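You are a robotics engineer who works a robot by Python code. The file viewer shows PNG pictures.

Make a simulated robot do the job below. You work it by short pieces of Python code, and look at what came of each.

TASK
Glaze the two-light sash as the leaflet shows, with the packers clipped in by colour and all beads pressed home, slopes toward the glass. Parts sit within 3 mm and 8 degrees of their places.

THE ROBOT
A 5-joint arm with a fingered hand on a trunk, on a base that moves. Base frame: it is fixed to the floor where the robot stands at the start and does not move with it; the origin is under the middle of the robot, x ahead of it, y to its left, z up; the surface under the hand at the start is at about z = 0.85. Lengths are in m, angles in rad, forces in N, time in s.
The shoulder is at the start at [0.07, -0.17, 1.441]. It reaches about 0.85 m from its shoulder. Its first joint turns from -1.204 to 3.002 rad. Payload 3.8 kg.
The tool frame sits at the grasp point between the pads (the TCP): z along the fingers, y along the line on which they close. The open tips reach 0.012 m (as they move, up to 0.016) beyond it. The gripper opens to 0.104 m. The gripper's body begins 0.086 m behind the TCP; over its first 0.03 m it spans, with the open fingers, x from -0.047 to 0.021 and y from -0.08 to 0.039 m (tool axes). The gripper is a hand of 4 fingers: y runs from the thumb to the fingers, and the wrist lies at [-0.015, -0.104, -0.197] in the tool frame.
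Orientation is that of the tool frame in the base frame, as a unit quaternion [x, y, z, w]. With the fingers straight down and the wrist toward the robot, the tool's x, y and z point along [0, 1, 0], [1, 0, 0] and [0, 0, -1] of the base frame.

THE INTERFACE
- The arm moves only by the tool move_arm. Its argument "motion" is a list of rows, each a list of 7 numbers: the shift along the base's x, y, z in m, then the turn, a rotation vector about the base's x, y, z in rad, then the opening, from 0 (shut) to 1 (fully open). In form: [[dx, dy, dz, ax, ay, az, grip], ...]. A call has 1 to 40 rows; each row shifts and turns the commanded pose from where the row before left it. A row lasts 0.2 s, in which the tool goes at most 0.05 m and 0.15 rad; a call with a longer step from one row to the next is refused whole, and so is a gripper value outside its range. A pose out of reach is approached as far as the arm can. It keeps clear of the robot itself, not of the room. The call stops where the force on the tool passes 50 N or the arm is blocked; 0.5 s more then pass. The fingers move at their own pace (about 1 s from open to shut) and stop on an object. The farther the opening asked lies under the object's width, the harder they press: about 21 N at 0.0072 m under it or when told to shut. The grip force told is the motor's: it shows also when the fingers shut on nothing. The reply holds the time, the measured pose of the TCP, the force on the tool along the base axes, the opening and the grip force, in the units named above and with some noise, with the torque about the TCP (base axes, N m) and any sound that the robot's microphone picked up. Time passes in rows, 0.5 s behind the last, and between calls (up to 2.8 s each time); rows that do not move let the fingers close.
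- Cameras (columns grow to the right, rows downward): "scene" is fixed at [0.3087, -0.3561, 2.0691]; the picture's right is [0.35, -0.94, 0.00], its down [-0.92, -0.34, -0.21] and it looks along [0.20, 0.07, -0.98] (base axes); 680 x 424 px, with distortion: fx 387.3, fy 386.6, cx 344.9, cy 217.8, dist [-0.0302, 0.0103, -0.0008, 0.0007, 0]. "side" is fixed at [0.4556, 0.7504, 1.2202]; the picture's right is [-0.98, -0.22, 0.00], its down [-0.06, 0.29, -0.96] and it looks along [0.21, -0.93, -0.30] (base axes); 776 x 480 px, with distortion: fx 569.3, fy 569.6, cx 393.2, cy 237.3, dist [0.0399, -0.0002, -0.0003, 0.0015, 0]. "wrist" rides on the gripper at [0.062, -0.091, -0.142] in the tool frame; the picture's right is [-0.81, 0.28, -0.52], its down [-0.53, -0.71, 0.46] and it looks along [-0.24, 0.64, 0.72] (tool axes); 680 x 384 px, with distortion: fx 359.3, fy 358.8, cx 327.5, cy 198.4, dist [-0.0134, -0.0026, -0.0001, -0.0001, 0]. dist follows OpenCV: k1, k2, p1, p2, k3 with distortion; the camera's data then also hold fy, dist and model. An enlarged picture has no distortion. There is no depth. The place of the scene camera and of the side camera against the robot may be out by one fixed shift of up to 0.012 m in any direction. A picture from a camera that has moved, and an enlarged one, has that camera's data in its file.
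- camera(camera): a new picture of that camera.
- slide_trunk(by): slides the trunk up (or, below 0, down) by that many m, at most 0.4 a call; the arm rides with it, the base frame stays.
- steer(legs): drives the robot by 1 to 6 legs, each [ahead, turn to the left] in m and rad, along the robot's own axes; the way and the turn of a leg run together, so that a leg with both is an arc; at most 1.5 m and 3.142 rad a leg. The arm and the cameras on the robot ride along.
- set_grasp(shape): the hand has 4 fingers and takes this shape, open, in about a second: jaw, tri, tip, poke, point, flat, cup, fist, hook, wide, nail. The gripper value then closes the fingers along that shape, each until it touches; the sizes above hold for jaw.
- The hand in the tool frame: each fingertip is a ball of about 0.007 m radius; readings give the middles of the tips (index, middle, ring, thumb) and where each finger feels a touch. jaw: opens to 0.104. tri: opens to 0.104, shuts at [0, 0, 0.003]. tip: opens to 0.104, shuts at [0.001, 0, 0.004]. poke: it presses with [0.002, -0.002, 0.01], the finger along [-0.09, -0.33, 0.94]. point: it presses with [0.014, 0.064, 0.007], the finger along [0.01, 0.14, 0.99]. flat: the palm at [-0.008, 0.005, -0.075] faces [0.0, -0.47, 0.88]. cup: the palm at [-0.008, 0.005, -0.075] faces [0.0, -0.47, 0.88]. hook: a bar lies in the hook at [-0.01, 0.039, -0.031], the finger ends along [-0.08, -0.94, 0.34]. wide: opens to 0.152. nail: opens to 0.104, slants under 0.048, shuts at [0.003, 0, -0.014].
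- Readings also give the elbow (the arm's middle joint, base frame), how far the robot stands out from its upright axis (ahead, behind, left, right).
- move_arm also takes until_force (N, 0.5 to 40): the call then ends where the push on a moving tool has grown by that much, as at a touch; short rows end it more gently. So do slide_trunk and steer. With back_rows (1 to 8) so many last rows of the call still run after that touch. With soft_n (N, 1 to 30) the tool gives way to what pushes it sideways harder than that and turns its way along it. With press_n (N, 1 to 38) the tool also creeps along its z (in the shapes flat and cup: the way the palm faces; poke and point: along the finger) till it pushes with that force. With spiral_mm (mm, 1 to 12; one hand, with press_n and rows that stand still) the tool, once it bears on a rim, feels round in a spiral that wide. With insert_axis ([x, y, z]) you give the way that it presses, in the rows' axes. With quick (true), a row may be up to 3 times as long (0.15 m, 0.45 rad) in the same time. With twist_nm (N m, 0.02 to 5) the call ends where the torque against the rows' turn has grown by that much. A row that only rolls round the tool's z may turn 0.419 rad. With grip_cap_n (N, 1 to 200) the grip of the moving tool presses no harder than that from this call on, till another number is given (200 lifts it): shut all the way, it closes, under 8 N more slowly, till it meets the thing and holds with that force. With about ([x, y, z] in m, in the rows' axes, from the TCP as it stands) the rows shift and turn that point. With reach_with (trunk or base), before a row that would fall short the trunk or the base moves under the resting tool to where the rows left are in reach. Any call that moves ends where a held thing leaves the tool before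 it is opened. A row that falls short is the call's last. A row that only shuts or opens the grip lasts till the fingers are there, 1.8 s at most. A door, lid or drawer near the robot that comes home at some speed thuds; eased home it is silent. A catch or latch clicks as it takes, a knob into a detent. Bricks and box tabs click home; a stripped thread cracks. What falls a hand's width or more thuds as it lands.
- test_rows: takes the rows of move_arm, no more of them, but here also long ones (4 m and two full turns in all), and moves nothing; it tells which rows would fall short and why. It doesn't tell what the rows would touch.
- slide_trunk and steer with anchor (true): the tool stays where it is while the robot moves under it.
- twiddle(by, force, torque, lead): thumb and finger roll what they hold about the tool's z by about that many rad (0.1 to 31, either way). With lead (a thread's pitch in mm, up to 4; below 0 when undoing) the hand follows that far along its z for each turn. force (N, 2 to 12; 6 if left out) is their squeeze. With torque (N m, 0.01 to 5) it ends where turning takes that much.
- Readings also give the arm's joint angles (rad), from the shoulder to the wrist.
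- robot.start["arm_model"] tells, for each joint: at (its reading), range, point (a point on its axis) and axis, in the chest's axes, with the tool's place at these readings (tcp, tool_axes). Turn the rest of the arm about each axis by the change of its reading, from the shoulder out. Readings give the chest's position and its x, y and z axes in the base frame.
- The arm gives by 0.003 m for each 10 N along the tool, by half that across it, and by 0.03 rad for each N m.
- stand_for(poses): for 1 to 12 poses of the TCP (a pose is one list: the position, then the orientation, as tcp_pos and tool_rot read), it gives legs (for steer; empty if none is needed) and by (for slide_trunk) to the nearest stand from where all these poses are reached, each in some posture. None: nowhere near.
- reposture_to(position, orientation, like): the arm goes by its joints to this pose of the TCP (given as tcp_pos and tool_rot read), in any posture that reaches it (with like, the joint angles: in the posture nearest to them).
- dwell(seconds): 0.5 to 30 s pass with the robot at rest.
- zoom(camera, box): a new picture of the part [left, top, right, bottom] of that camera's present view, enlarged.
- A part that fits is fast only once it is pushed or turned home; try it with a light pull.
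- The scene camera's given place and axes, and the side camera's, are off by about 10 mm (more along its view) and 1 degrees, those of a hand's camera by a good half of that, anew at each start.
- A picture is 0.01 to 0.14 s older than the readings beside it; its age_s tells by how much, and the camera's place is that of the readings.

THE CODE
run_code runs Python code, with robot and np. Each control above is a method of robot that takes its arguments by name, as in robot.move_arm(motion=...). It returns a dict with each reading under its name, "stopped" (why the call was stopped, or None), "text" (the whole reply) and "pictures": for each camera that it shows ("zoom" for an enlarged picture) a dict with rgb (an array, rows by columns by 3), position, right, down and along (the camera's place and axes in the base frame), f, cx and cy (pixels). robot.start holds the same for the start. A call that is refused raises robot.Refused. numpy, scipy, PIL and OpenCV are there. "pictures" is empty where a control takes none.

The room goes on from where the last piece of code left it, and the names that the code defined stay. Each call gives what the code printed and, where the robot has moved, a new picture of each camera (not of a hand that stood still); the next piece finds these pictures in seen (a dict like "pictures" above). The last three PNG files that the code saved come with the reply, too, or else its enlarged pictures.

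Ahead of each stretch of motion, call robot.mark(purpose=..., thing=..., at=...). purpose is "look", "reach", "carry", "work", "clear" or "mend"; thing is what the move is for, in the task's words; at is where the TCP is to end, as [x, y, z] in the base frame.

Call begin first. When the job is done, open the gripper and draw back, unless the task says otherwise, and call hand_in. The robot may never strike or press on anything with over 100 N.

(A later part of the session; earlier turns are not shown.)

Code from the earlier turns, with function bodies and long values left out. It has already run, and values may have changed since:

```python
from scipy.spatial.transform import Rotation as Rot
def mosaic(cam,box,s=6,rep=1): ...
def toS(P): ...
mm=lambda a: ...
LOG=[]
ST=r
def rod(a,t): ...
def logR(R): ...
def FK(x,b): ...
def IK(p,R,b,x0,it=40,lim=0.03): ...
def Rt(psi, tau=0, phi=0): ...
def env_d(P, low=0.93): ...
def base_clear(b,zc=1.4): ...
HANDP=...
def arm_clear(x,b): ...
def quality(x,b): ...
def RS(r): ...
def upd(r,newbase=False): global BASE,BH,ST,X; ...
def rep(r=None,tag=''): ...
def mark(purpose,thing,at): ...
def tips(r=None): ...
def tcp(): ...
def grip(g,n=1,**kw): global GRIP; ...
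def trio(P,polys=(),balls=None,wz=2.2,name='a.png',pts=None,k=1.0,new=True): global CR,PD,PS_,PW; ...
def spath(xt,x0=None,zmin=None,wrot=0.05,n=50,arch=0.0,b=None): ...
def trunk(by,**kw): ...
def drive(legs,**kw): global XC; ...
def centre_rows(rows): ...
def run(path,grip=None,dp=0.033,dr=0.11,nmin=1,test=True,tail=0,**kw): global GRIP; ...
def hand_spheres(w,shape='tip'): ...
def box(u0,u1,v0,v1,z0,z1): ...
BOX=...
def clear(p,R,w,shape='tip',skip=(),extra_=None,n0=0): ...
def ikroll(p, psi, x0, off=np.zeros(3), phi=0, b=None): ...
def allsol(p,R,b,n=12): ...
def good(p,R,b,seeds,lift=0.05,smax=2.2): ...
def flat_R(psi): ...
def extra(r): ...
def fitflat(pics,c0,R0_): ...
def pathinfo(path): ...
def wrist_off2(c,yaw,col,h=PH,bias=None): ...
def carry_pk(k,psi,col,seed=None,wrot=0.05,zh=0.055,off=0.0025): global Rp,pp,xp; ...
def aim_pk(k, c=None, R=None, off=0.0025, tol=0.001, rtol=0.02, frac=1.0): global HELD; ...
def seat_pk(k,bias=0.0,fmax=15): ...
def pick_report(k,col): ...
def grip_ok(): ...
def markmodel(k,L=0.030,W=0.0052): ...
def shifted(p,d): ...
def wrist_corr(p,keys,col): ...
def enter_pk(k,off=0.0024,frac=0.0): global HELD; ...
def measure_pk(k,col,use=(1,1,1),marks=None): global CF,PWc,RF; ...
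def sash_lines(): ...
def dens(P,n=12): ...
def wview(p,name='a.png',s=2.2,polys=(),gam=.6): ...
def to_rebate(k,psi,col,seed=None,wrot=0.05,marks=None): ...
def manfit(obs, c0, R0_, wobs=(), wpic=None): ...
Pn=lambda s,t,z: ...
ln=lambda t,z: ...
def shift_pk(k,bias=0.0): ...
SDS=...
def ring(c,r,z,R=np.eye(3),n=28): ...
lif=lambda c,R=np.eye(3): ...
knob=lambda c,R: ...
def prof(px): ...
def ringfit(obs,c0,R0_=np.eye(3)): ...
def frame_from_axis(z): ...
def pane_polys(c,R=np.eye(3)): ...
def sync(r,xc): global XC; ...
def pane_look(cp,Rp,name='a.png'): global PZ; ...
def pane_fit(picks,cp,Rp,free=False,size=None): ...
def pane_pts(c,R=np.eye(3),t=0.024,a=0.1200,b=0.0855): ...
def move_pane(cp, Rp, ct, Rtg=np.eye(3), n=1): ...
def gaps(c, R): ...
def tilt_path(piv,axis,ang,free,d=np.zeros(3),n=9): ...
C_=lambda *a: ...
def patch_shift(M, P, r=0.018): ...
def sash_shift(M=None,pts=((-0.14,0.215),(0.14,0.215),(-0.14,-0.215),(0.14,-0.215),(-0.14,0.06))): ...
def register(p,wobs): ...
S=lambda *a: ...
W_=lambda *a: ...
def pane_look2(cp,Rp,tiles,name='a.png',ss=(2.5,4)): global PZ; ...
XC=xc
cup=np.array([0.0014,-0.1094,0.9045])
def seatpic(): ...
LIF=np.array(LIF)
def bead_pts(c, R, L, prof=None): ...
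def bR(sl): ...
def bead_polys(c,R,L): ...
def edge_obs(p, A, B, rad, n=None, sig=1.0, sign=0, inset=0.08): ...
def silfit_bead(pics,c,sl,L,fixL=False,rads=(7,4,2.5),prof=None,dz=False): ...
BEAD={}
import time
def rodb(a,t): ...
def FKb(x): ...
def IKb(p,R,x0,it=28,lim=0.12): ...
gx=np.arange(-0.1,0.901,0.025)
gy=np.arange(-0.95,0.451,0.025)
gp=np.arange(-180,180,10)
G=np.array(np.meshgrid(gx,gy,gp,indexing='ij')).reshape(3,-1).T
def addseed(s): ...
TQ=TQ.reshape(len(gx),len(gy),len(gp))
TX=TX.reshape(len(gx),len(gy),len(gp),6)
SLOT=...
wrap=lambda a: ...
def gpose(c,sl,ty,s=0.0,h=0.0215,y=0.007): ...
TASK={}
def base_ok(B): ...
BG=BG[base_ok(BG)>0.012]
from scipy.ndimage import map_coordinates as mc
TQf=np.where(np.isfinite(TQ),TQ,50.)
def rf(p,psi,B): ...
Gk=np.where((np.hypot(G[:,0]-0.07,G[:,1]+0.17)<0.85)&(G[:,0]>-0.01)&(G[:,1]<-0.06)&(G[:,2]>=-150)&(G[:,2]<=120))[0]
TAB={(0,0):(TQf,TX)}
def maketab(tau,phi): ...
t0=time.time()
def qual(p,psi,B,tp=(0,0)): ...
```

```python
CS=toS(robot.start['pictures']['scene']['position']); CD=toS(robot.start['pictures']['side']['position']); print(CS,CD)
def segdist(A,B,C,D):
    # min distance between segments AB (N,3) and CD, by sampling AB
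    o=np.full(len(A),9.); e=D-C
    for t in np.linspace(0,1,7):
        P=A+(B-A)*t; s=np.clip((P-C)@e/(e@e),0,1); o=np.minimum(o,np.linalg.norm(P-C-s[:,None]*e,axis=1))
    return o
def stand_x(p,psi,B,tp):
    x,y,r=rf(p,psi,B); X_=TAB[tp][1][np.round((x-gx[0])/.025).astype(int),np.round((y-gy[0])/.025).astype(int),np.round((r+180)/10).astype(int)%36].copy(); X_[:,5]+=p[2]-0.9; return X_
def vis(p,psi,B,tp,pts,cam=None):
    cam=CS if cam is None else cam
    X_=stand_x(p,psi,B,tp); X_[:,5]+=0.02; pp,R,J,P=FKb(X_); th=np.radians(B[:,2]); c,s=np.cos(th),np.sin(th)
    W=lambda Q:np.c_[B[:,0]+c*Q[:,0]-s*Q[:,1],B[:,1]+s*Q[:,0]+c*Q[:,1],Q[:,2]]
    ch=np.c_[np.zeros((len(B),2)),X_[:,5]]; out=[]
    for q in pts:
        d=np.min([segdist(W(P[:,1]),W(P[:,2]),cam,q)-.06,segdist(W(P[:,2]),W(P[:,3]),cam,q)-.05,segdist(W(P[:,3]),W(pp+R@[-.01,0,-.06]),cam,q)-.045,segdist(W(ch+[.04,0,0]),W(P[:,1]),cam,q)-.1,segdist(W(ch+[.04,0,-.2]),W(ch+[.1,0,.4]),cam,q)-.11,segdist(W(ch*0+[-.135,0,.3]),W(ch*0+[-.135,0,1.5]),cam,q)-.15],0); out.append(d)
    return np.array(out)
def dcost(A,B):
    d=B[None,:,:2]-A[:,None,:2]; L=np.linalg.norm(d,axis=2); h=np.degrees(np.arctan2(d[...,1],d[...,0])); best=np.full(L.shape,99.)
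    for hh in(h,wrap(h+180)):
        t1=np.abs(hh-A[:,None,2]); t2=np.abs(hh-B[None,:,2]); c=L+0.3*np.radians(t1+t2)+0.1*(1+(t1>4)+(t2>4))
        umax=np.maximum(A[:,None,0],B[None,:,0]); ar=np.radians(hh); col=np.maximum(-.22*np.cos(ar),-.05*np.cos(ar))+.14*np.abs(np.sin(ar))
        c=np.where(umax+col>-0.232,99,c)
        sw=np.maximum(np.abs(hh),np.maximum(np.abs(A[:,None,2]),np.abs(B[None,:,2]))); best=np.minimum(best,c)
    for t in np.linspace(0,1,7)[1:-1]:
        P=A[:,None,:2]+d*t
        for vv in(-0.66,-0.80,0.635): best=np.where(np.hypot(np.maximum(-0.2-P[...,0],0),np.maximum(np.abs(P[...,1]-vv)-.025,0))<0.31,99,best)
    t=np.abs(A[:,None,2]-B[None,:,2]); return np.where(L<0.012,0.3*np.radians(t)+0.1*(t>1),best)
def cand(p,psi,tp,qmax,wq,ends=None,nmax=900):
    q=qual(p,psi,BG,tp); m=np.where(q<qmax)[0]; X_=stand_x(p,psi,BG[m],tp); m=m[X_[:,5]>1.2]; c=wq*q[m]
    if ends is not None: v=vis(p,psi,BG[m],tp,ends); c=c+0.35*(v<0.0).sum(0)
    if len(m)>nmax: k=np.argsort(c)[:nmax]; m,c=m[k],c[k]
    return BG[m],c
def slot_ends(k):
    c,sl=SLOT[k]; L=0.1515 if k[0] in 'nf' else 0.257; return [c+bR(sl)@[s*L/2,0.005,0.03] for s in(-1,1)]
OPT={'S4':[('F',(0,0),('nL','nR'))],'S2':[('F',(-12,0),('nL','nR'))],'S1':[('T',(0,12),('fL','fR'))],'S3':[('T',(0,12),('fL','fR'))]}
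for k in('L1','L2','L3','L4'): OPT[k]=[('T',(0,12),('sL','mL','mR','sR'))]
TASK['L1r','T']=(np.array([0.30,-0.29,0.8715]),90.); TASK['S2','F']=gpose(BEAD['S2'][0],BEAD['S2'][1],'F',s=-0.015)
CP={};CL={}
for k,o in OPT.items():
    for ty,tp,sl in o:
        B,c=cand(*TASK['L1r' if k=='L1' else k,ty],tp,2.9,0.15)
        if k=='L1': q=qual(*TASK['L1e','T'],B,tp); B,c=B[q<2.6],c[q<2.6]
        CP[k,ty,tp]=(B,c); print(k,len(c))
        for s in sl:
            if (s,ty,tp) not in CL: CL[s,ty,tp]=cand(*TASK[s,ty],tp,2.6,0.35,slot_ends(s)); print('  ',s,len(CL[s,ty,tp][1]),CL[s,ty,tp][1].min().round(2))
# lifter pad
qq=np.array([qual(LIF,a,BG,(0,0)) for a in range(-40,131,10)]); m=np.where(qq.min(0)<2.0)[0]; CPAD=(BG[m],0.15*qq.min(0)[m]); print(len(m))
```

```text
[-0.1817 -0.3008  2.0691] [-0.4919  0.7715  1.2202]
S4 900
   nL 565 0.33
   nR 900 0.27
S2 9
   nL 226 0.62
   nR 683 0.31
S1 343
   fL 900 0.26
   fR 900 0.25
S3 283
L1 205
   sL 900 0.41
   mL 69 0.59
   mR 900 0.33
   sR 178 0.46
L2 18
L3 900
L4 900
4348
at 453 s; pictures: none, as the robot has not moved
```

```python
import itertools
DC={}
def dc(ka,A,kb,B):
    if (ka,kb) not in DC: DC[ka,kb]=dcost(A,B).astype(np.float32)
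    return DC[ka,kb]
def plan(start,beads,slots,pad=False):
    st={(frozenset(),frozenset(),'start'):(np.array([start],float),np.zeros(1),[[]])}; DC.clear()
    if pad:
        B,c=CPAD; v=dcost(np.array([start],float),B)[0]+c; k=np.argsort(v)[:600]; st={(frozenset(),frozenset(),'pad'):(B[k],v[k],[[('pad',b)] for b in B[k]])}
    for step in range(len(beads)):
        new={}
        for (db,ds,last),(A,va,hist) in st.items():
            for k in beads:
                if k in db or (k[0]=='L' and any(s[0]=='S' and s not in db for s in beads)) or (k=='L1' and 'L3' in beads and 'L3' not in db): continue
                for ty,tp,sl in OPT[k]:
                    B,c=CP[k,ty,tp]; M=va[:,None]+dc(last,A,(k,ty,tp),B); i1=M.argmin(0); v1=M.min(0)+c
                    for s in sl:
                        if s in ds or s not in slots: continue
                        C,cc=CL[s,ty,tp]; M=v1[:,None]+dc((k,ty,tp),B,(s,ty,tp),C); i2=M.argmin(0); v2=M.min(0)+cc
                        key=(db|{k},ds|{s},(s,ty,tp)); old=new.get(key)
                        if old is None: old=new[key]=(C,np.full(len(C),1e9),[None]*len(C))
                        for j in np.where(v2<old[1])[0]: old[1][j]=v2[j]; old[2][j]=hist[i1[i2[j]]]+[((k,ty,tp),B[i2[j]]),(s,C[j])]
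        st=new
    v,h=min(((v.min(),h[v.argmin()]) for _,v,h in st.values()),key=lambda t:t[0]); print('cost',round(v,2))
    for k,b in h:
        if k=='pad': print(k,b.round(3)); continue
        if isinstance(k,tuple): ty,tp=k[1:]; t=TASK['L1r' if k[0]=='L1' else k[0],ty]; e=''
        else: t=TASK[k,ty]; e=vis(*t,b[None],tp,slot_ends(k)).ravel().round(2)
        print(k,b.round(3),'q',qual(*t,b[None],tp).round(2),np.round(rf(*t,b[None]),2).ravel(),stand_x(*t,b[None],tp)[0].round(2),e)
    return h
t0=time.time(); H=plan([-0.4034,-0.383,90],list(OPT),list(SLOT),pad=True); print(time.time()-t0)
```

```text
cost 17.04
pad [-0.45  -0.425 40.   ]
('S2', 'F', (-12, 0)) [-0.3 -0.3 40. ] q [2.21] [ 0.37 -0.64 39.85] [-0.9   1.72  0.93  0.91  1.04  1.21] 
nR [-0.65 -0.05 45.  ] q [2.07] [  0.33  -0.42 -45.  ] [-0.45  0.75  2.   -1.29  1.06  1.41] [0.01 0.03]
('S4', 'F', (0, 0)) [-0.65 -0.05 25.  ] q [1.43] [  0.2   -0.68 -24.52] [-0.88  1.22  1.01  0.34  1.5   1.38] 
nL [-0.65 -0.05 70.  ] q [1.96] [  0.33  -0.44 -70.  ] [-0.38  0.71  1.85 -1.34  1.54  1.44] [0.   0.03]
('S1', 'T', (0, 12)) [-0.65 -0.05 50.  ] q [2.58] [   0.25   -0.72 -132.26] [ 0.24  0.84  0.62 -1.3   1.87  1.38] 
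fL [-0.55   0.075 50.   ] q [1.73] [  0.46  -0.49 -50.  ] [-0.15  0.79  1.72 -1.11  1.19  1.37] [0.03 0.01]
('S3', 'T', (0, 12)) [-0.25   0.075  0.   ] q [2.2] [  0.43  -0.73 -80.38] [ 0.31  0.84  0.79 -0.87  1.22  1.33] 
fR [-0.475  0.075 20.   ] q [0.91] [  0.5   -0.38 -20.  ] [-0.99  2.31  2.07 -0.85  2.57  1.26] [0.01 0.02]
('L4', 'T', (0, 12)) [-0.475  0.075 20.   ] q [1.85] [  0.27  -0.72 -20.21] [-0.65  1.24  0.84  0.46  1.46  1.32] 
mR [-0.475  0.075 35.   ] q [1.2] [ 0.33 -0.35 55.  ] [-0.98  1.65  1.77  0.52  0.83  1.34] [0.05 0.  ]
('L3', 'T', (0, 12)) [-0.475  0.075 35.   ] q [2.16] [  0.26  -0.78 -34.95] [-0.66  1.27  0.72  0.45  1.61  1.3 ] 
sR [-0.375  0.2   20.   ] q [1.73] [   0.22   -0.5  -110.  ] [-0.46  0.79  1.92 -1.86  2.14  1.4 ] [0.03 0.07]
('L2', 'T', (0, 12)) [-0.375 -0.375 60.   ] q [2.73] [ 0.28 -0.68 19.04] [-0.79  1.43  0.7   1.13  1.19  1.24] 
sL [ -0.425  -0.4   100.   ] q [1.55] [  0.51  -0.52 -10.  ] [-0.77  1.92  1.58 -0.15  2.03  1.23] [0.02 0.1 ]
('L1', 'T', (0, 12)) [-0.425 -0.4   80.   ] q [2.27] [ 0.23 -0.69 10.  ] [-0.76  1.31  0.6   1.1   1.19  1.27] 
mL [-0.5    0.425 25.   ] q [1.74] [   0.28   -0.58 -115.  ] [-0.14  0.75  1.45 -1.74  2.04  1.43] [0.07 0.08]
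24.13628625869751
at 453 s; pictures: none, as the robot has not moved
```

```python
l0=[l for l in LOG if abs(l['time_s']-449.4)<.06][0]; R_=RS(l0); LH=(R_.T@(cup-toS(l0['tcp_pos'])),R_.T@np.array([0,0,1.])); print(LH)
cl=tcp()+RS(ST)@LH[0]; al=RS(ST)@LH[1]; Rl=Rot.from_rotvec(np.cross([0,0,1],al)/np.linalg.norm(np.cross([0,0,1],al))*np.arccos(al[2])).as_matrix()
trio(cl+[0,0,0.01],polys=lif(cl,Rl),k=1.0)
```

```text
(array([ 0.0006, -0.0056,  0.0307]), array([-0.0387,  0.0798, -0.9961]))
at 453 s; pictures: a.png
```

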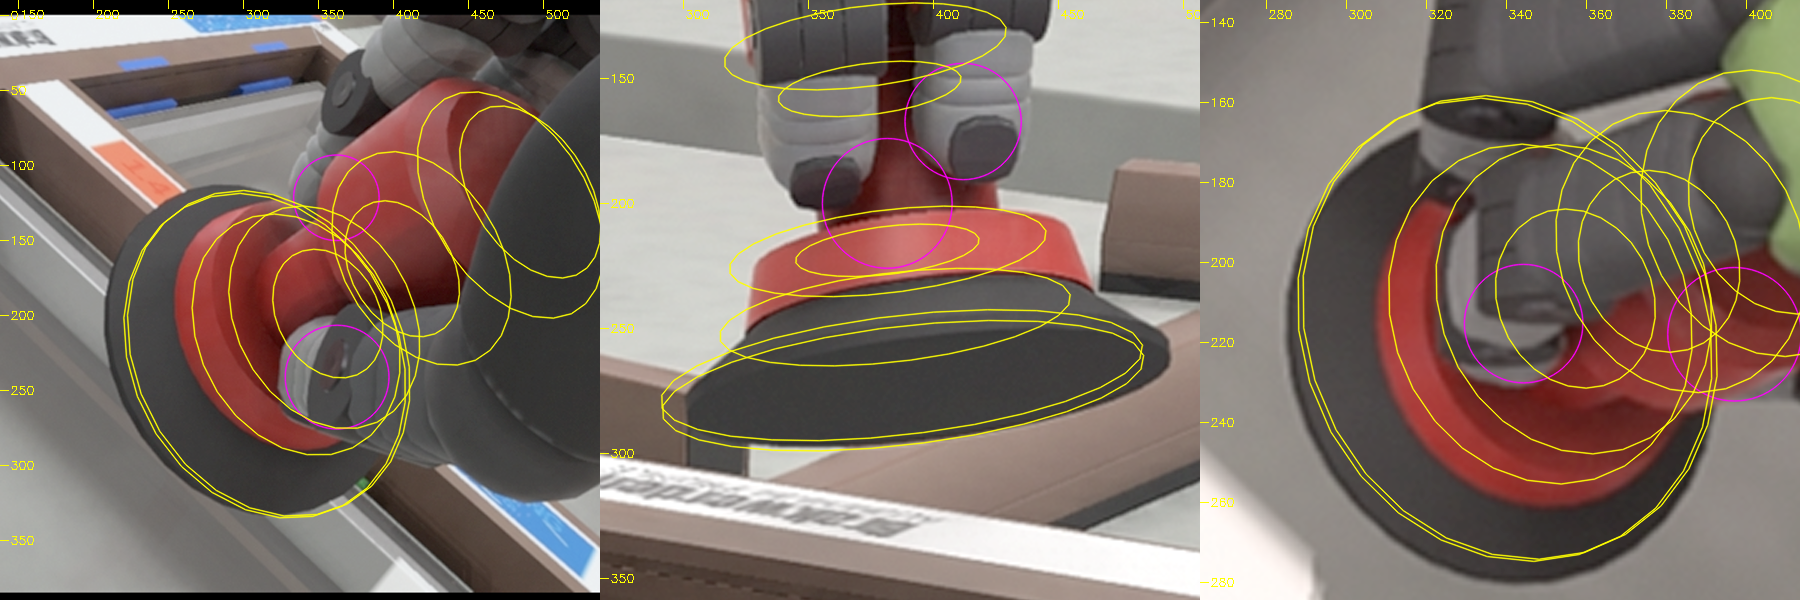

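```python
print(mm(HANDP))
def legs_to(b,b0=None,back=None):
    b0=BASE if b0 is None else b0; d=np.array(b[:2])-b0[:2]; L=np.linalg.norm(d); th=np.radians(b[2]); w=lambda a:(a+np.pi)%(2*np.pi)-np.pi
    if L<0.012: return [[0,w(th-b0[2])]]
    o=[]
    for s in(1,-1):
        h=np.arctan2(s*d[1],s*d[0]); o.append([[0,w(h-b0[2])],[s*L,0],[0,w(th-h)]])
    l=min(o,key=lambda l:abs(l[0][1])+abs(l[2][1])) if back is None else o[int(back)]
    return [a for a in l if abs(a[0])>0 or abs(a[1])>0.012]
def sim_legs(legs,b0=None,n=12):
    b=np.array(BASE if b0 is None else b0,float); out=[b.copy()]
    for a,t in legs:
        for i in range(n):
            b[2]+=t/n/2; b[:2]+=a/n*np.array([np.cos(b[2]),np.sin(b[2])]); b[2]+=t/n/2; out.append(b.copy())
    return np.array(out)
def boxd(P,boxes=None):
    o={}
    for k,b in (BOX if boxes is None else boxes).items():
        o[k]=np.linalg.norm(np.maximum(np.maximum(b[0]-P,P-b[1]),0),axis=1).min()
    k=min(o,key=o.get); return o[k],k
def check_drive(legs,x=None,obj=None,b0=None):
    x=XC if x is None else x; Bs=sim_legs(legs,b0); ac=[arm_clear(x,b) for b in Bs]; bc=[base_clear(b,x[5]) for b in Bs]; oc=[]
    for b in Bs:
        p,R=FK(x,b)[:2]; P=(np.array([[0,0,.012]]) if obj is None else obj)@R.T+p; oc.append((min(boxd(P)[0],env_d(P,0.85)[1].min()),P[:,0].max()))
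    oc=np.array(oc); print('legs',np.round([[a,np.degrees(t)] for a,t in legs],3).tolist(),'end',Bs[-1][:2].round(3),np.degrees(Bs[-1][2]).round(1),'arm',round(min(ac),3),'base',round(min(bc),3),'obj',oc[:,0].min().round(3),'umax',oc[:,1].max().round(3),'tcp',mm(FK(x,Bs[-1])[0])); return Bs[-1]
def Rlif(psi):
    R=Rt(psi); a=R@LH[1]; w=np.cross(a,[0,0,1]); return rod(w/np.linalg.norm(w),np.arcsin(np.linalg.norm(w)))@R
for back in(0.0,0.04,0.07,0.1,0.13):
  for th in(15,40):
    if back and th==15: continue
    b=np.array([BASE[0]-back*np.cos(np.radians(th)),BASE[1]-back*np.sin(np.radians(th)),np.radians(th)]); res=[]
    for psi in range(th-10,th+101,10):
        R=Rlif(psi); x=good(LIF-R@LH[0],R,b,SDS[:3],lift=0.08)
        if x is not None: res.append((psi,np.round(quality(x,b),1).tolist(),x.round(2).tolist()))
    print(back,th,round(base_clear(b),3),res[::2])
```

```text
[[ -47.   20.  -90.]
 [ -47.  -40. -125.]
 [  20.   30.  -90.]
 [ -33.   35.  -35.]
 [  24.  -50.  -80.]
 [  75.  -91. -142.]
 [  62. -105. -130.]
 [ -15.  -65. -150.]]
0.0 15 0.024 [(75, [4.4, 1.2], [-1.04, 1.7, 2.41, -0.24, 0.8, 1.28]), (95, [3.8, 1.1], [-1.06, 1.92, 2.32, 0.01, 0.7, 1.28])]
0.0 40 0.024 []
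0.04 40 0.026 []
0.07 40 0.03 [(60, [4.7, 1.0], [-1.02, 0.93, 2.1, -0.28, 0.63, 1.4])]
0.1 40 0.037 [(50, [5.6, 1.4], [-0.92, 0.86, 2.15, -0.47, 0.71, 1.39]), (70, [4.2, 0.9], [-1.03, 1.19, 2.14, -0.24, 0.74, 1.37])]
0.13 40 0.047 [(50, [5.9, 1.6], [-0.9, 1.03, 2.25, -0.58, 0.87, 1.35]), (70, [4.0, 1.0], [-0.99, 1.3, 2.17, -0.28, 0.86, 1.35]), (90, [3.1, 0.8], [-1.05, 1.53, 2.08, -0.0, 0.78, 1.34])]
at 453 s; pictures: none, as the robot has not moved
```

```python
for th in(35,40):
  for fw in(0.10,0.13,0.15):
    b=np.array([BASE[0]+fw*np.cos(np.radians(th)),BASE[1]+fw*np.sin(np.radians(th)),np.radians(th)]); o=[]
    for tau,phi,s in((-12,0,-.015),(-12,0,-.03),(-12,-5,-.02),(-16,0,-.02),(-8,0,-.03)):
        p,psi=gpose(*BEAD['S2'][:2],'F',s=s,h=0.0125,y=0.009); x,e=IK(p,Rt(psi,tau,phi),b,np.array([-0.9,1.72,0.93,0.91,1.04,1.21]))
        o.append((round(x[5],3),round(x[2],2),round(quality(x,b)[1],1)) if e<1e-4 else None)
    print(th,fw,b[:2].round(3),round(base_clear(b),3),o)
lg=[[0,np.radians(38)-BASE[2]],[-0.12,0]]
bE=check_drive(lg,obj=ring(LH[0],.029,0,np.eye(3),12))
```

```text
35 0.1 [-0.322 -0.326] 0.032 [(np.float64(1.139), np.float64(1.02), np.float64(2.1)), (np.float64(1.167), np.float64(1.09), np.float64(1.7)), (np.float64(1.17), np.float64(1.07), np.float64(1.7)), (np.float64(1.167), np.float64(1.11), np.float64(1.7)), (np.float64(1.147), np.float64(1.02), np.float64(2.0))]
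35 0.13 [-0.298 -0.309] 0.04 [(np.float64(1.182), np.float64(1.07), np.float64(1.6)), (np.float64(1.205), np.float64(1.14), np.float64(1.4)), (np.float64(1.207), np.float64(1.13), np.float64(1.4)), (np.float64(1.205), np.float64(1.15), np.float64(1.4)), (np.float64(1.188), np.float64(1.07), np.float64(1.6))]
35 0.15 [-0.281 -0.298] 0.026 [(np.float64(1.206), np.float64(1.1), np.float64(1.5)), (np.float64(1.226), np.float64(1.15), np.float64(1.3)), (np.float64(1.227), np.float64(1.15), np.float64(1.3)), (np.float64(1.227), np.float64(1.17), np.float64(1.3)), (np.float64(1.212), np.float64(1.1), np.float64(1.4))]
40 0.1 [-0.328 -0.319] 0.04 [(np.float64(1.171), np.float64(0.92), np.float64(1.9)), (np.float64(1.198), np.float64(0.99), np.float64(1.6)), (np.float64(1.198), np.float64(0.98), np.float64(1.6)), (np.float64(1.199), np.float64(1.01), np.float64(1.6)), (np.float64(1.177), np.float64(0.92), np.float64(1.9))]
40 0.13 [-0.305 -0.3  ] 0.037 [(np.float64(1.206), np.float64(0.95), np.float64(1.6)), (np.float64(1.228), np.float64(1.02), np.float64(1.4)), (np.float64(1.228), np.float64(1.02), np.float64(1.4)), (np.float64(1.23), np.float64(1.03), np.float64(1.4)), (np.float64(1.211), np.float64(0.96), np.float64(1.6))]
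40 0.15 [-0.289 -0.287] 0.022 [(np.float64(1.225), np.float64(0.97), np.float64(1.5)), (np.float64(1.246), np.float64(1.02), np.float64(1.3)), (np.float64(1.246), np.float64(1.03), np.float64(1.3)), (np.float64(1.248), np.float64(1.04), np.float64(1.3)), (np.float64(1.23), np.float64(0.97), np.float64(1.4))]
legs [[0.0, -51.997], [-0.12, 0.0]] end [-0.499 -0.458] 38.0 arm 0.123 base 0.024 obj 0.037 umax 0.114 tcp [ -34.6 -622.6  999.2]
at 453 s; pictures: none, as the robot has not moved
```

```python
drive(lg)
for psi in(60,70,80,90):
    R=Rlif(psi); x,e=IK(LIF-R@LH[0],R,BASE,np.array([-1.0,1.3,2.15,-0.25,0.85,1.35])); print(psi,x.round(2),round(e,5),np.round(quality(x,BASE),1),round(arm_clear(x,BASE),3))
```

```text
base [-0.4971 -0.4583] 38.23
 t 456.7 tcp [ -31.8 -621.   998.2] fk [ -31.4 -620.5  998.6] F [-0.3  0.5 -0.8] w 0.0112 g 21.5 zc 1.482  {'touch': [[0.0077, 0.0066, 0.0021], [-0.0053, 0.0056, 0.0032], None, [0.0006, -0.0143, 0.0012]]}
60 [-0.96  1.2   2.23 -0.42  0.87  1.35] 0.0 [4.8 1.2] 0.098
70 [-1.    1.32  2.19 -0.28  0.85  1.34] 0.0 [4.1 1. ] 0.098
80 [-1.03  1.44  2.14 -0.13  0.82  1.34] 0.0 [3.5 0.8] 0.098
90 [-1.06  1.55  2.1  -0.    0.77  1.34] 0.0 [3.1 0.8] 0.098
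at 457 s; pictures: scene, wrist, side
```

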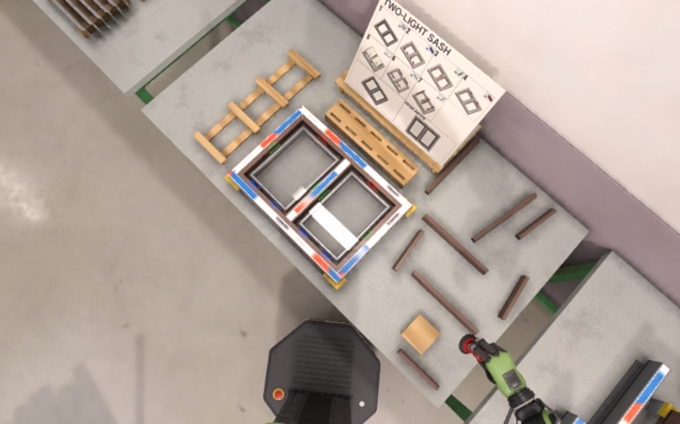

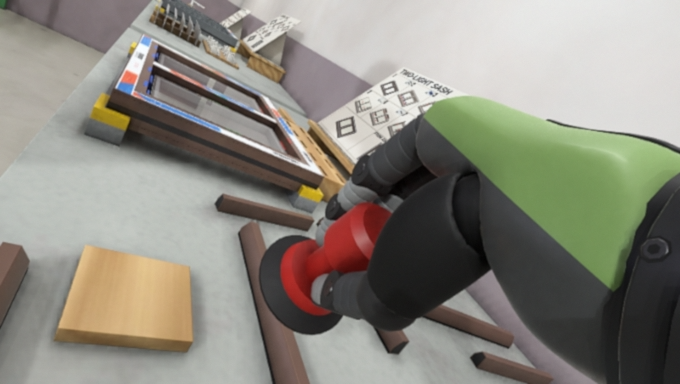

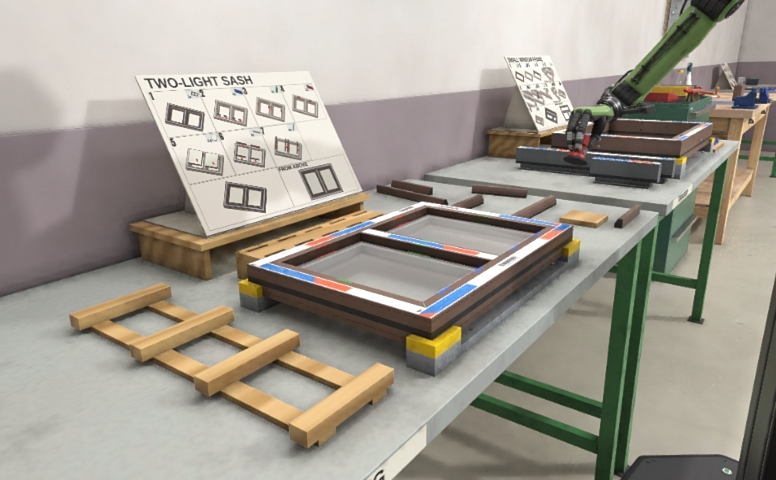

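```python
MS5=mosaic('scene',[215,95,425,300],rep=2); MD5=mosaic('side',[235,185,590,350],rep=2)
R=Rlif(75); pL=LIF-R@LH[0]; xt,e=IK(pL,R,BASE,np.array([-1.0,1.3,2.15,-0.25,0.85,1.35]))
path=spath(xt,XC,zmin=0.97); print(pathinfo(path))
run(path); rep()
trunk(xt[5]+0.014-XC[5]); rep()
cl=tcp()+RS(ST)@LH[0]; print(mm(cl),mm(LIF))
trio(cl+[0,0,0.005],polys=lif(cl)+[ring(LIF,.029,0,np.eye(3))],k=1.3)
```

```text
{'zmin': 0.997, 'zmax': 1.035, 'end': [-98.2, -517.1, 1034.6], 'clear': 0.122, 'tilt': 32.8, 'jump': 0.024}
   band -2.5..2.0 mm
   >> out of reach, approached as far as the arm can: row 4 (row 4: the arm can't take that pose from this posture; short by 0.008 m and 0.035 rad)
 t 458.3 tcp [ -71.7 -552.6 1004.1] fk [ -72.7 -552.1 1004.6] F [-1.2  0.1 -1.2] w 0.0123 g 21.4 zc 1.4813  {'touch': [[0.0059, 0.0072, 0.0018], [-0.0068, 0.005, 0.0027], None, [0.0001, -0.0144, 0.0006]]}
Traceback (most recent call last):
  File "code239", line 4, in <module>
    run(path); rep()
    ~~~^^^^^^
  File "code57", line 20, in run
    if 'out of reach' in r['text']: rep(); raise Exception('fell short')
                                           ^^^^^^^^^^^^^^^^^^^^^^^^^^^^^
Exception: fell short
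at 458 s; pictures: scene, wrist, side, 1725_zoom.png, 1726_zoom.png, 1727_zoom.png
```

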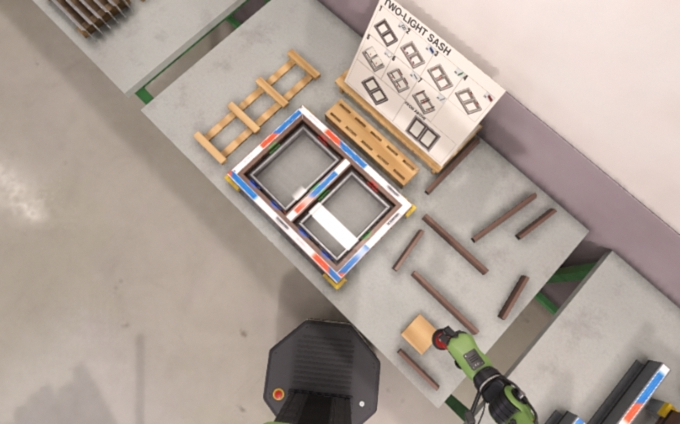

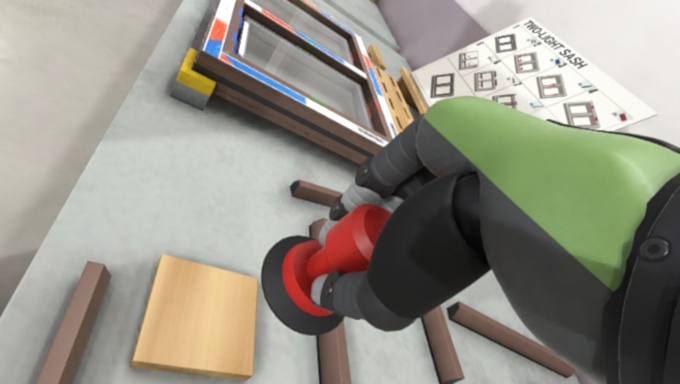

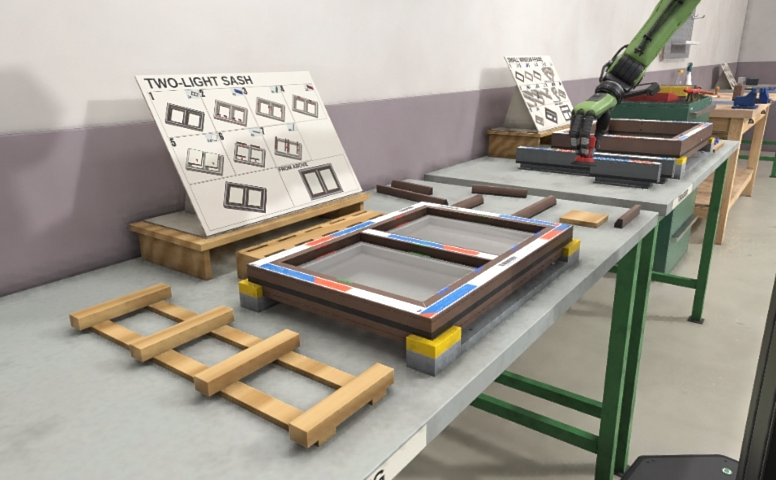

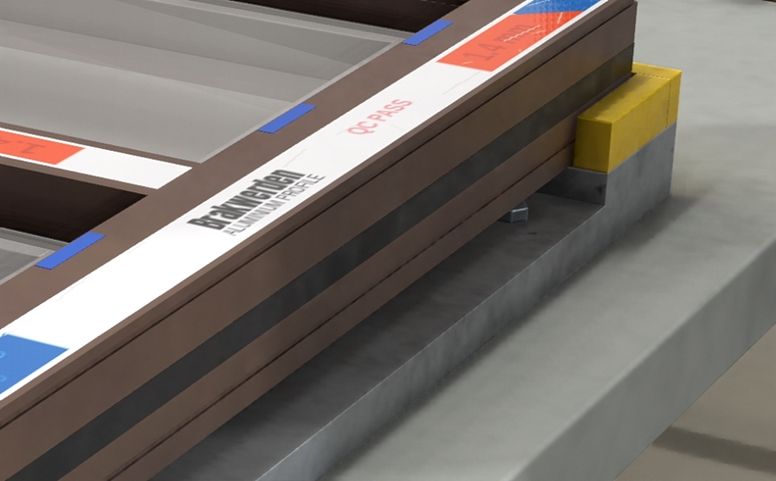

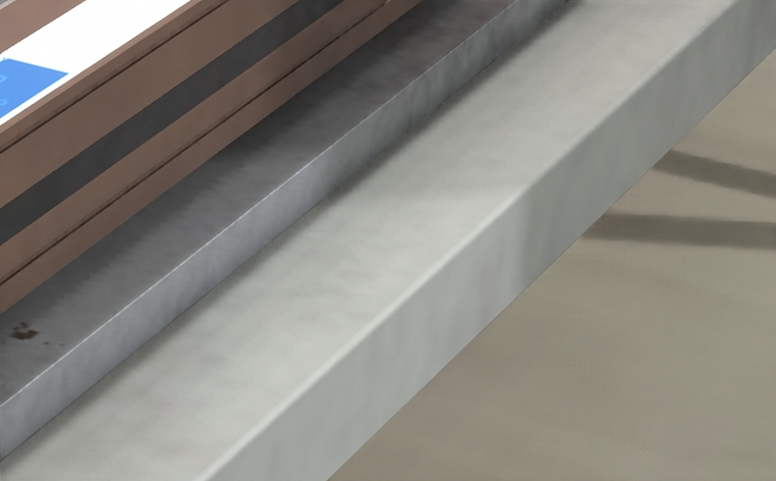

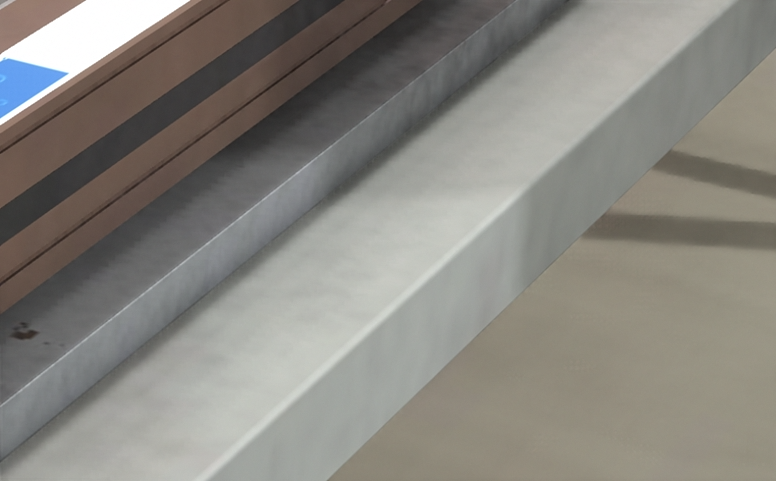

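```python
print(X.round(3),ST['text'][-700:])
def resample(path,dp=0.04,dr=0.12,nmin=1,dq=0.11):
    Pz=[FK(x,BASE)[:2] for x in path]; path=np.array(path)
    d=np.array([0]+[max(np.linalg.norm(b[0]-a[0])/dp,np.linalg.norm(logR(b[1]@a[1].T))/dr,np.abs(q[:4]).max()/dq) for a,b,q in zip(Pz,Pz[1:],np.diff(path,axis=0))]).cumsum()
    L=d[-1]
    if L<=1: w=np.ones(max(nmin,1))
    else:
        n=max(int(np.ceil(L+1.2)),nmin); w=np.ones(n); w[0]=w[-1]=0.4
    s=np.cumsum(w)/w.sum()*L
    return [np.array([np.interp(t,d,path[:,k]) for k in range(6)]) for t in s] if L>0 else [path[-1]]*len(w)
path=spath(xt,XC,zmin=0.97); print(pathinfo(path),len(resample(path,.033,.11)))
run(path); rep()
trunk(xt[5]+0.014-XC[5]); rep()
cl=tcp()+RS(ST)@LH[0]; print(mm(cl),mm(LIF))
trio(cl+[0,0,0.005],polys=lif(cl)+[ring(LIF,.029,0,np.eye(3))],k=1.3)
```

```text
[-0.97   1.213  1.869  0.206  0.759  1.481] .001, -0.0194, 0.0026]]
touch: [[0.0059, 0.0072, 0.0018], [-0.0068, 0.005, 0.0027], -, [0.0001, -0.0144, 0.0006]]
joint angles: [-0.97, 1.213, 0.0, 1.869, 0.0, 0.206, 0.759]
elbow: [0.0672, -0.849, 1.392]
out of reach, approached as far as the arm can: row 4 (row 4: the arm can't take that pose from this posture; short by 0.008 m and 0.035 rad)
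joints allow a turn about the tool's z of: [0.0, 0.0]
trunk travel left (down, up): [-0.935, 0.005]
robot x, y, heading: [-0.0404, -0.3731, 0.256]
stands out: [0.321, 0.272, 0.309, 0.559]
chest position: [-0.045, -0.3731, 1.4818]
chest axes: [[0.968, 0.251, -0.0002], [-0.251, 0.968, 0.0002], [0.0002, -0.0001, 1.0]]
stops so far: 1, the hardest at 61 N
{'zmin': 1.005, 'zmax': 1.034, 'end': [-98.4, -517.3, 1033.6], 'clear': 0.185, 'tilt': 14.2, 'jump': 0.009} 5
   band -6.0..-1.5 mm
 t 459.8 tcp [ -99.6 -519.3 1032.1] fk [ -99.4 -518.4 1032.6] F [-0.4 -0.1 -0.8] w 0.0123 g 20.5 zc 1.4813  {'touch': [[0.0052, 0.0072, 0.0019], [-0.0077, 0.005, 0.0035], None, [-0.0012, -0.0139, 0.0006]]}
 t 461.8 tcp [ -99.6 -517.9  909.6] fk [ -99.4 -518.4  908.6] F [ 0.8 -1.8 -0.2] w 0.0123 g 20.3 zc 1.3573  {'touch': [[0.0049, 0.007, 0.0018], [-0.0087, 0.0056, 0.0037], None, [-0.0018, -0.0137, 0.0005]]}
[ -99.8 -521.3  878. ] [ -98.4 -520.3  863.4]
at 462 s; pictures: scene, wrist, side, a.png
```

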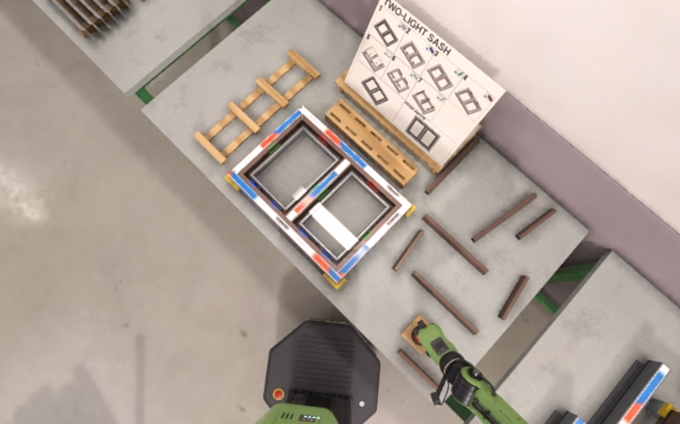

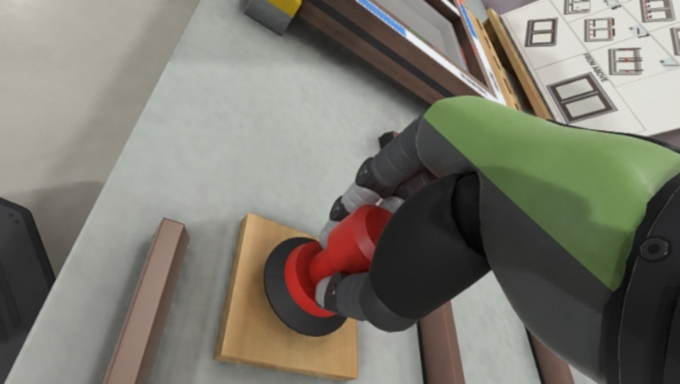

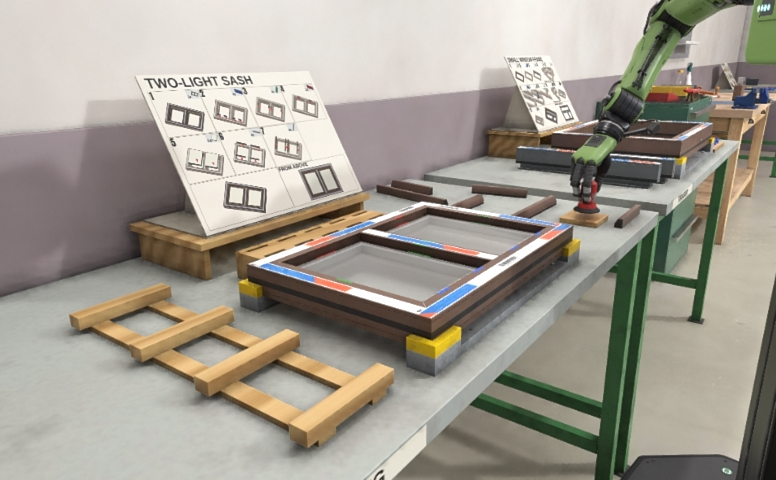

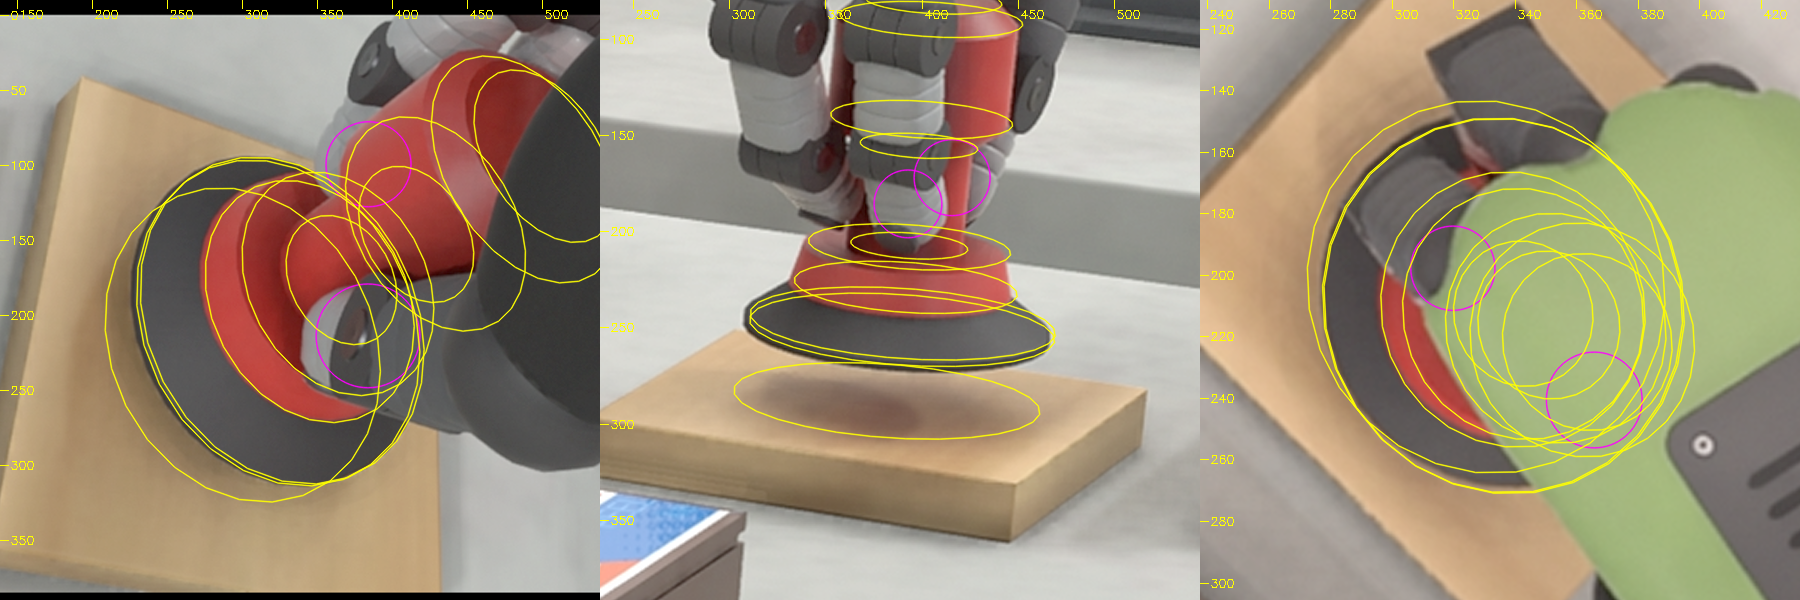

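```python
trunk(-0.02,until_force=4); rep()
mark('clear','suction lifter',tcp()+[0,0,0.065])
grip(0.55); trunk(0.065); rep()
trio(LIF+[0,0,0.02],polys=lif(LIF),k=1.3)
lg=[[0.257,0]]; bE=check_drive(lg)
```

```text
t 463.5 tcp [ -99.4 -518.4  892.6] fk [ -99.7 -518.1  893.1] F [ 1.  -0.7  1.9] w 0.0125 g 20.4 zc 1.3418 the force on the tool changed by as much as was asked; the commanded pose is now the measured one {'touch': [[0.0056, 0.0059, 0.002], [-0.0084, 0.0051, 0.0031], None, [-0.0013, -0.0146, -0.0004]]}
 t 466.3 tcp [ -99.3 -519.   957.4] fk [-100.2 -519.   957.6] F [ 0.7 -0.3 -0.1] w 0.0565 g 0.1 zc 1.407  
legs [[0.257, 0.0]] end [-0.296 -0.299] 38.2 arm 0.161 base 0.023 obj 0.095 umax 0.103 tcp [ 102.  -359.5  957.9]
at 466 s; pictures: scene, wrist, side, a.png
```

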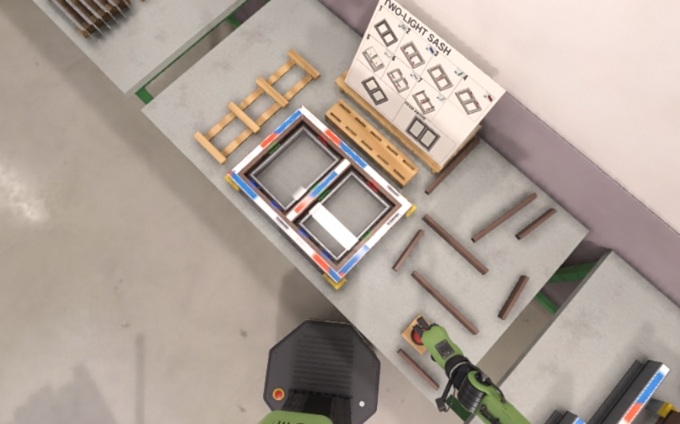

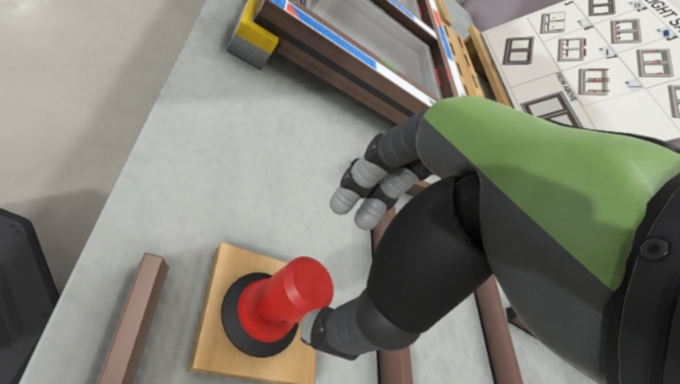

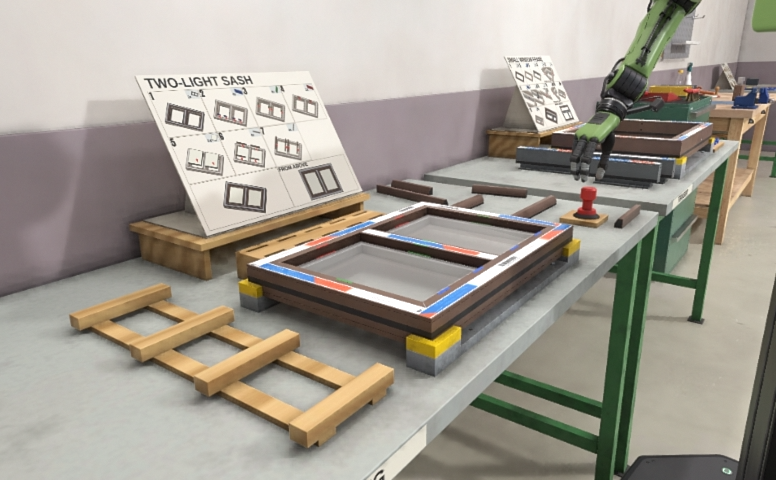

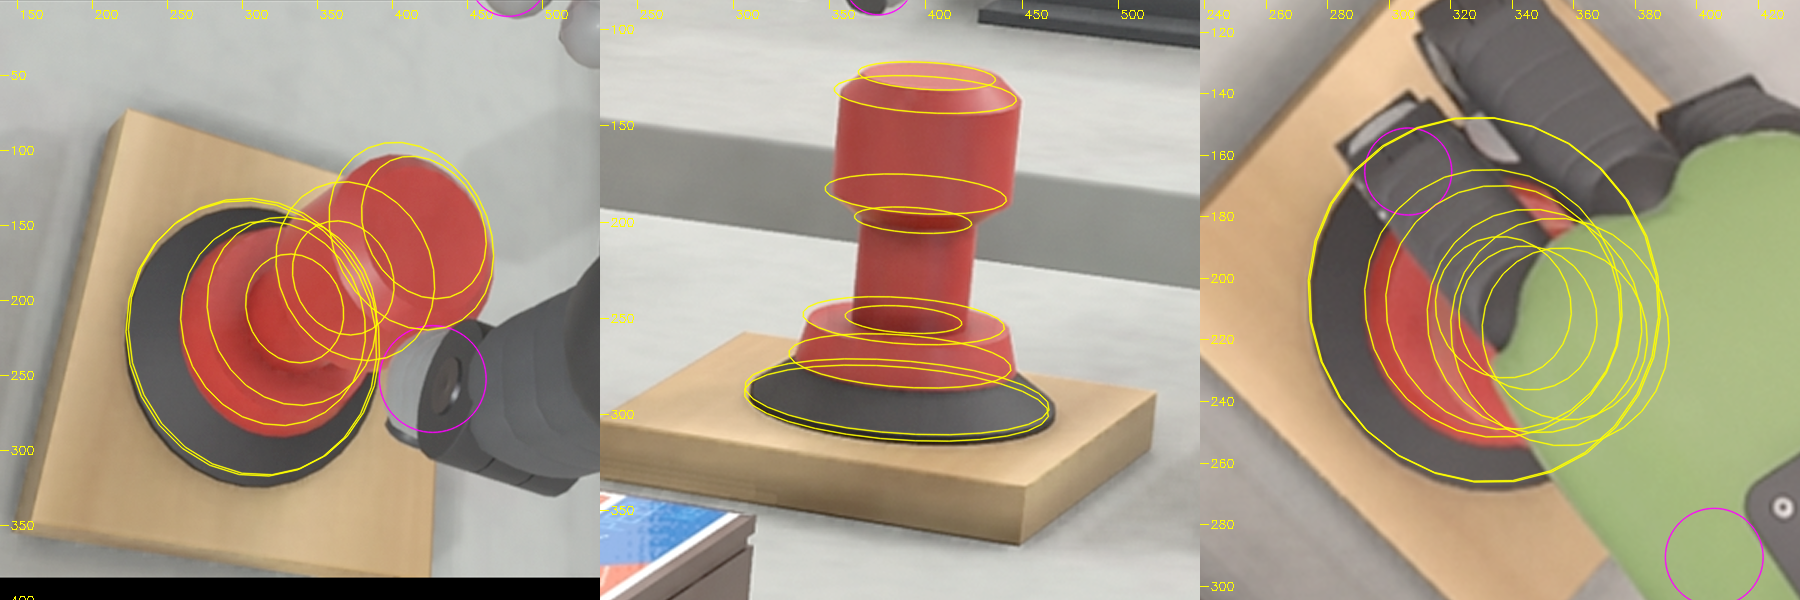

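```python
BOX['lifter']=np.array([[-0.130,-0.552,0.85],[-0.069,-0.491,0.93]])
cB,slB,LB=BEAD['S2']; pG,psiG=gpose(cB,slB,'F',s=-0.025,h=0.014,y=0.009); RG=Rt(psiG,-10,0)
mark('reach','short bead',pG)
drive(lg)
xt,e=IK(pG,RG,BASE,np.array([-0.9,1.72,0.93,0.91,1.04,1.21])); print(xt.round(3),e,quality(xt,BASE),base_clear(BASE,xt[5]),arm_clear(xt,BASE))
path=spath(xt,XC,zmin=0.94); print(pathinfo(path))
```

```text
base [-0.2867 -0.2915] 38.06
 t 468.4 tcp [ 111.1 -353.1  958.8] fk [ 110.8 -353.3  958.9] F [-0.2 -0.2 -0.1] w 0.0565 g 0.1 zc 1.4083  
[-0.927  1.703  1.029  0.847  1.016  1.226] 2.659628654119352e-10 (np.float64(3.5222000652098937), np.float64(1.405140945253551)) 0.023807503009054348 0.07582240342152363
{'zmin': 0.944, 'zmax': 1.046, 'end': [386.7, -552.7, 1045.9], 'clear': 0.114, 'tilt': 10.0, 'jump': 0.025}
at 468 s; pictures: scene, wrist, side
```

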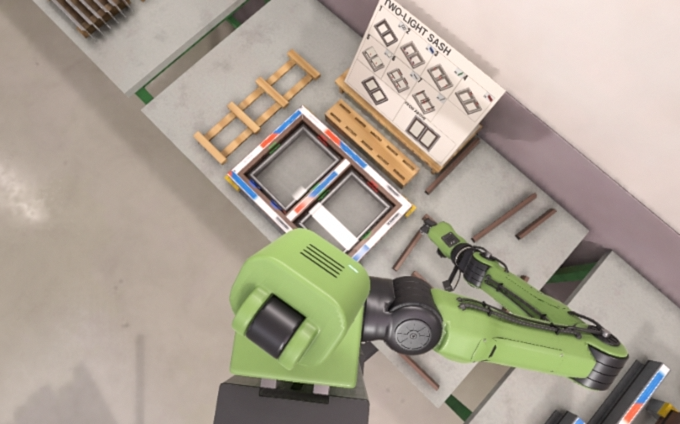

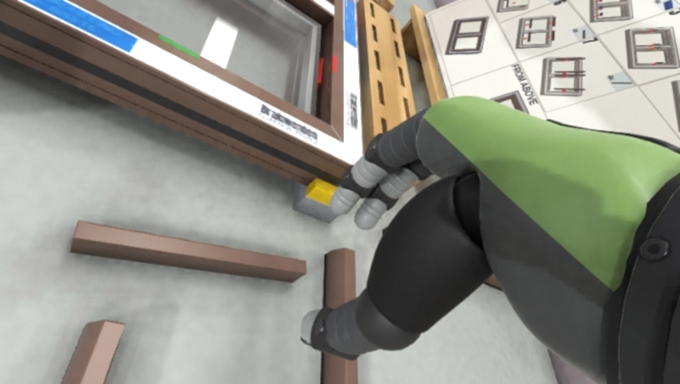

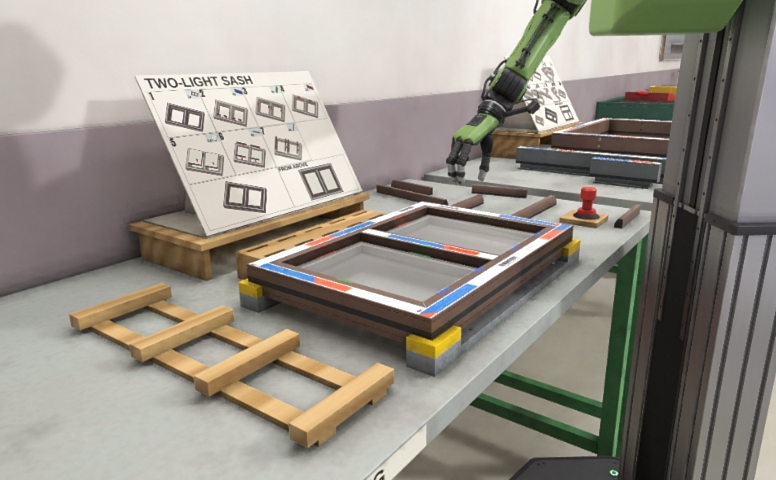

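```python
run(path,grip=0.42); rep()
trunk(xt[5]+0.028-XC[5]); rep()
def tipballs():
    T_=tips(); return [(T_[0],.007),(T_[1],.007),(T_[3],.008)]
def binfo(c,sl):
    T_=(tips()-c)@bR(sl); print('tips in bead frame',mm(T_[[0,1,3]]).tolist(),'tcp',mm((tcp()-c)@bR(sl)))
binfo(cB,slB)
trio(pG,polys=bead_polys(cB,bR(slB),LB),k=1.3,wz=1.6)
```

```text
band -2.0..2.5 mm
 t 471.3 tcp [ 387.4 -551.6 1043.3] fk [ 386.4 -551.9 1042.8] F [-0.  -0.7  0.3] w 0.0419 g 0.1 zc 1.4068  
 t 473.6 tcp [ 387.6 -551.8  889.5] fk [ 387.1 -551.6  889.9] F [-0.3 -0.7  0.4] w 0.0419 g 0.0 zc 1.253  
tips in bead frame [[-32.4, 37.9, 33.4], [-14.9, 38.8, 38.4], [-23.7, -19.7, 36.4]] tcp [-24.6  10.1  39.7]
at 474 s; pictures: scene, wrist, side, a.png
```

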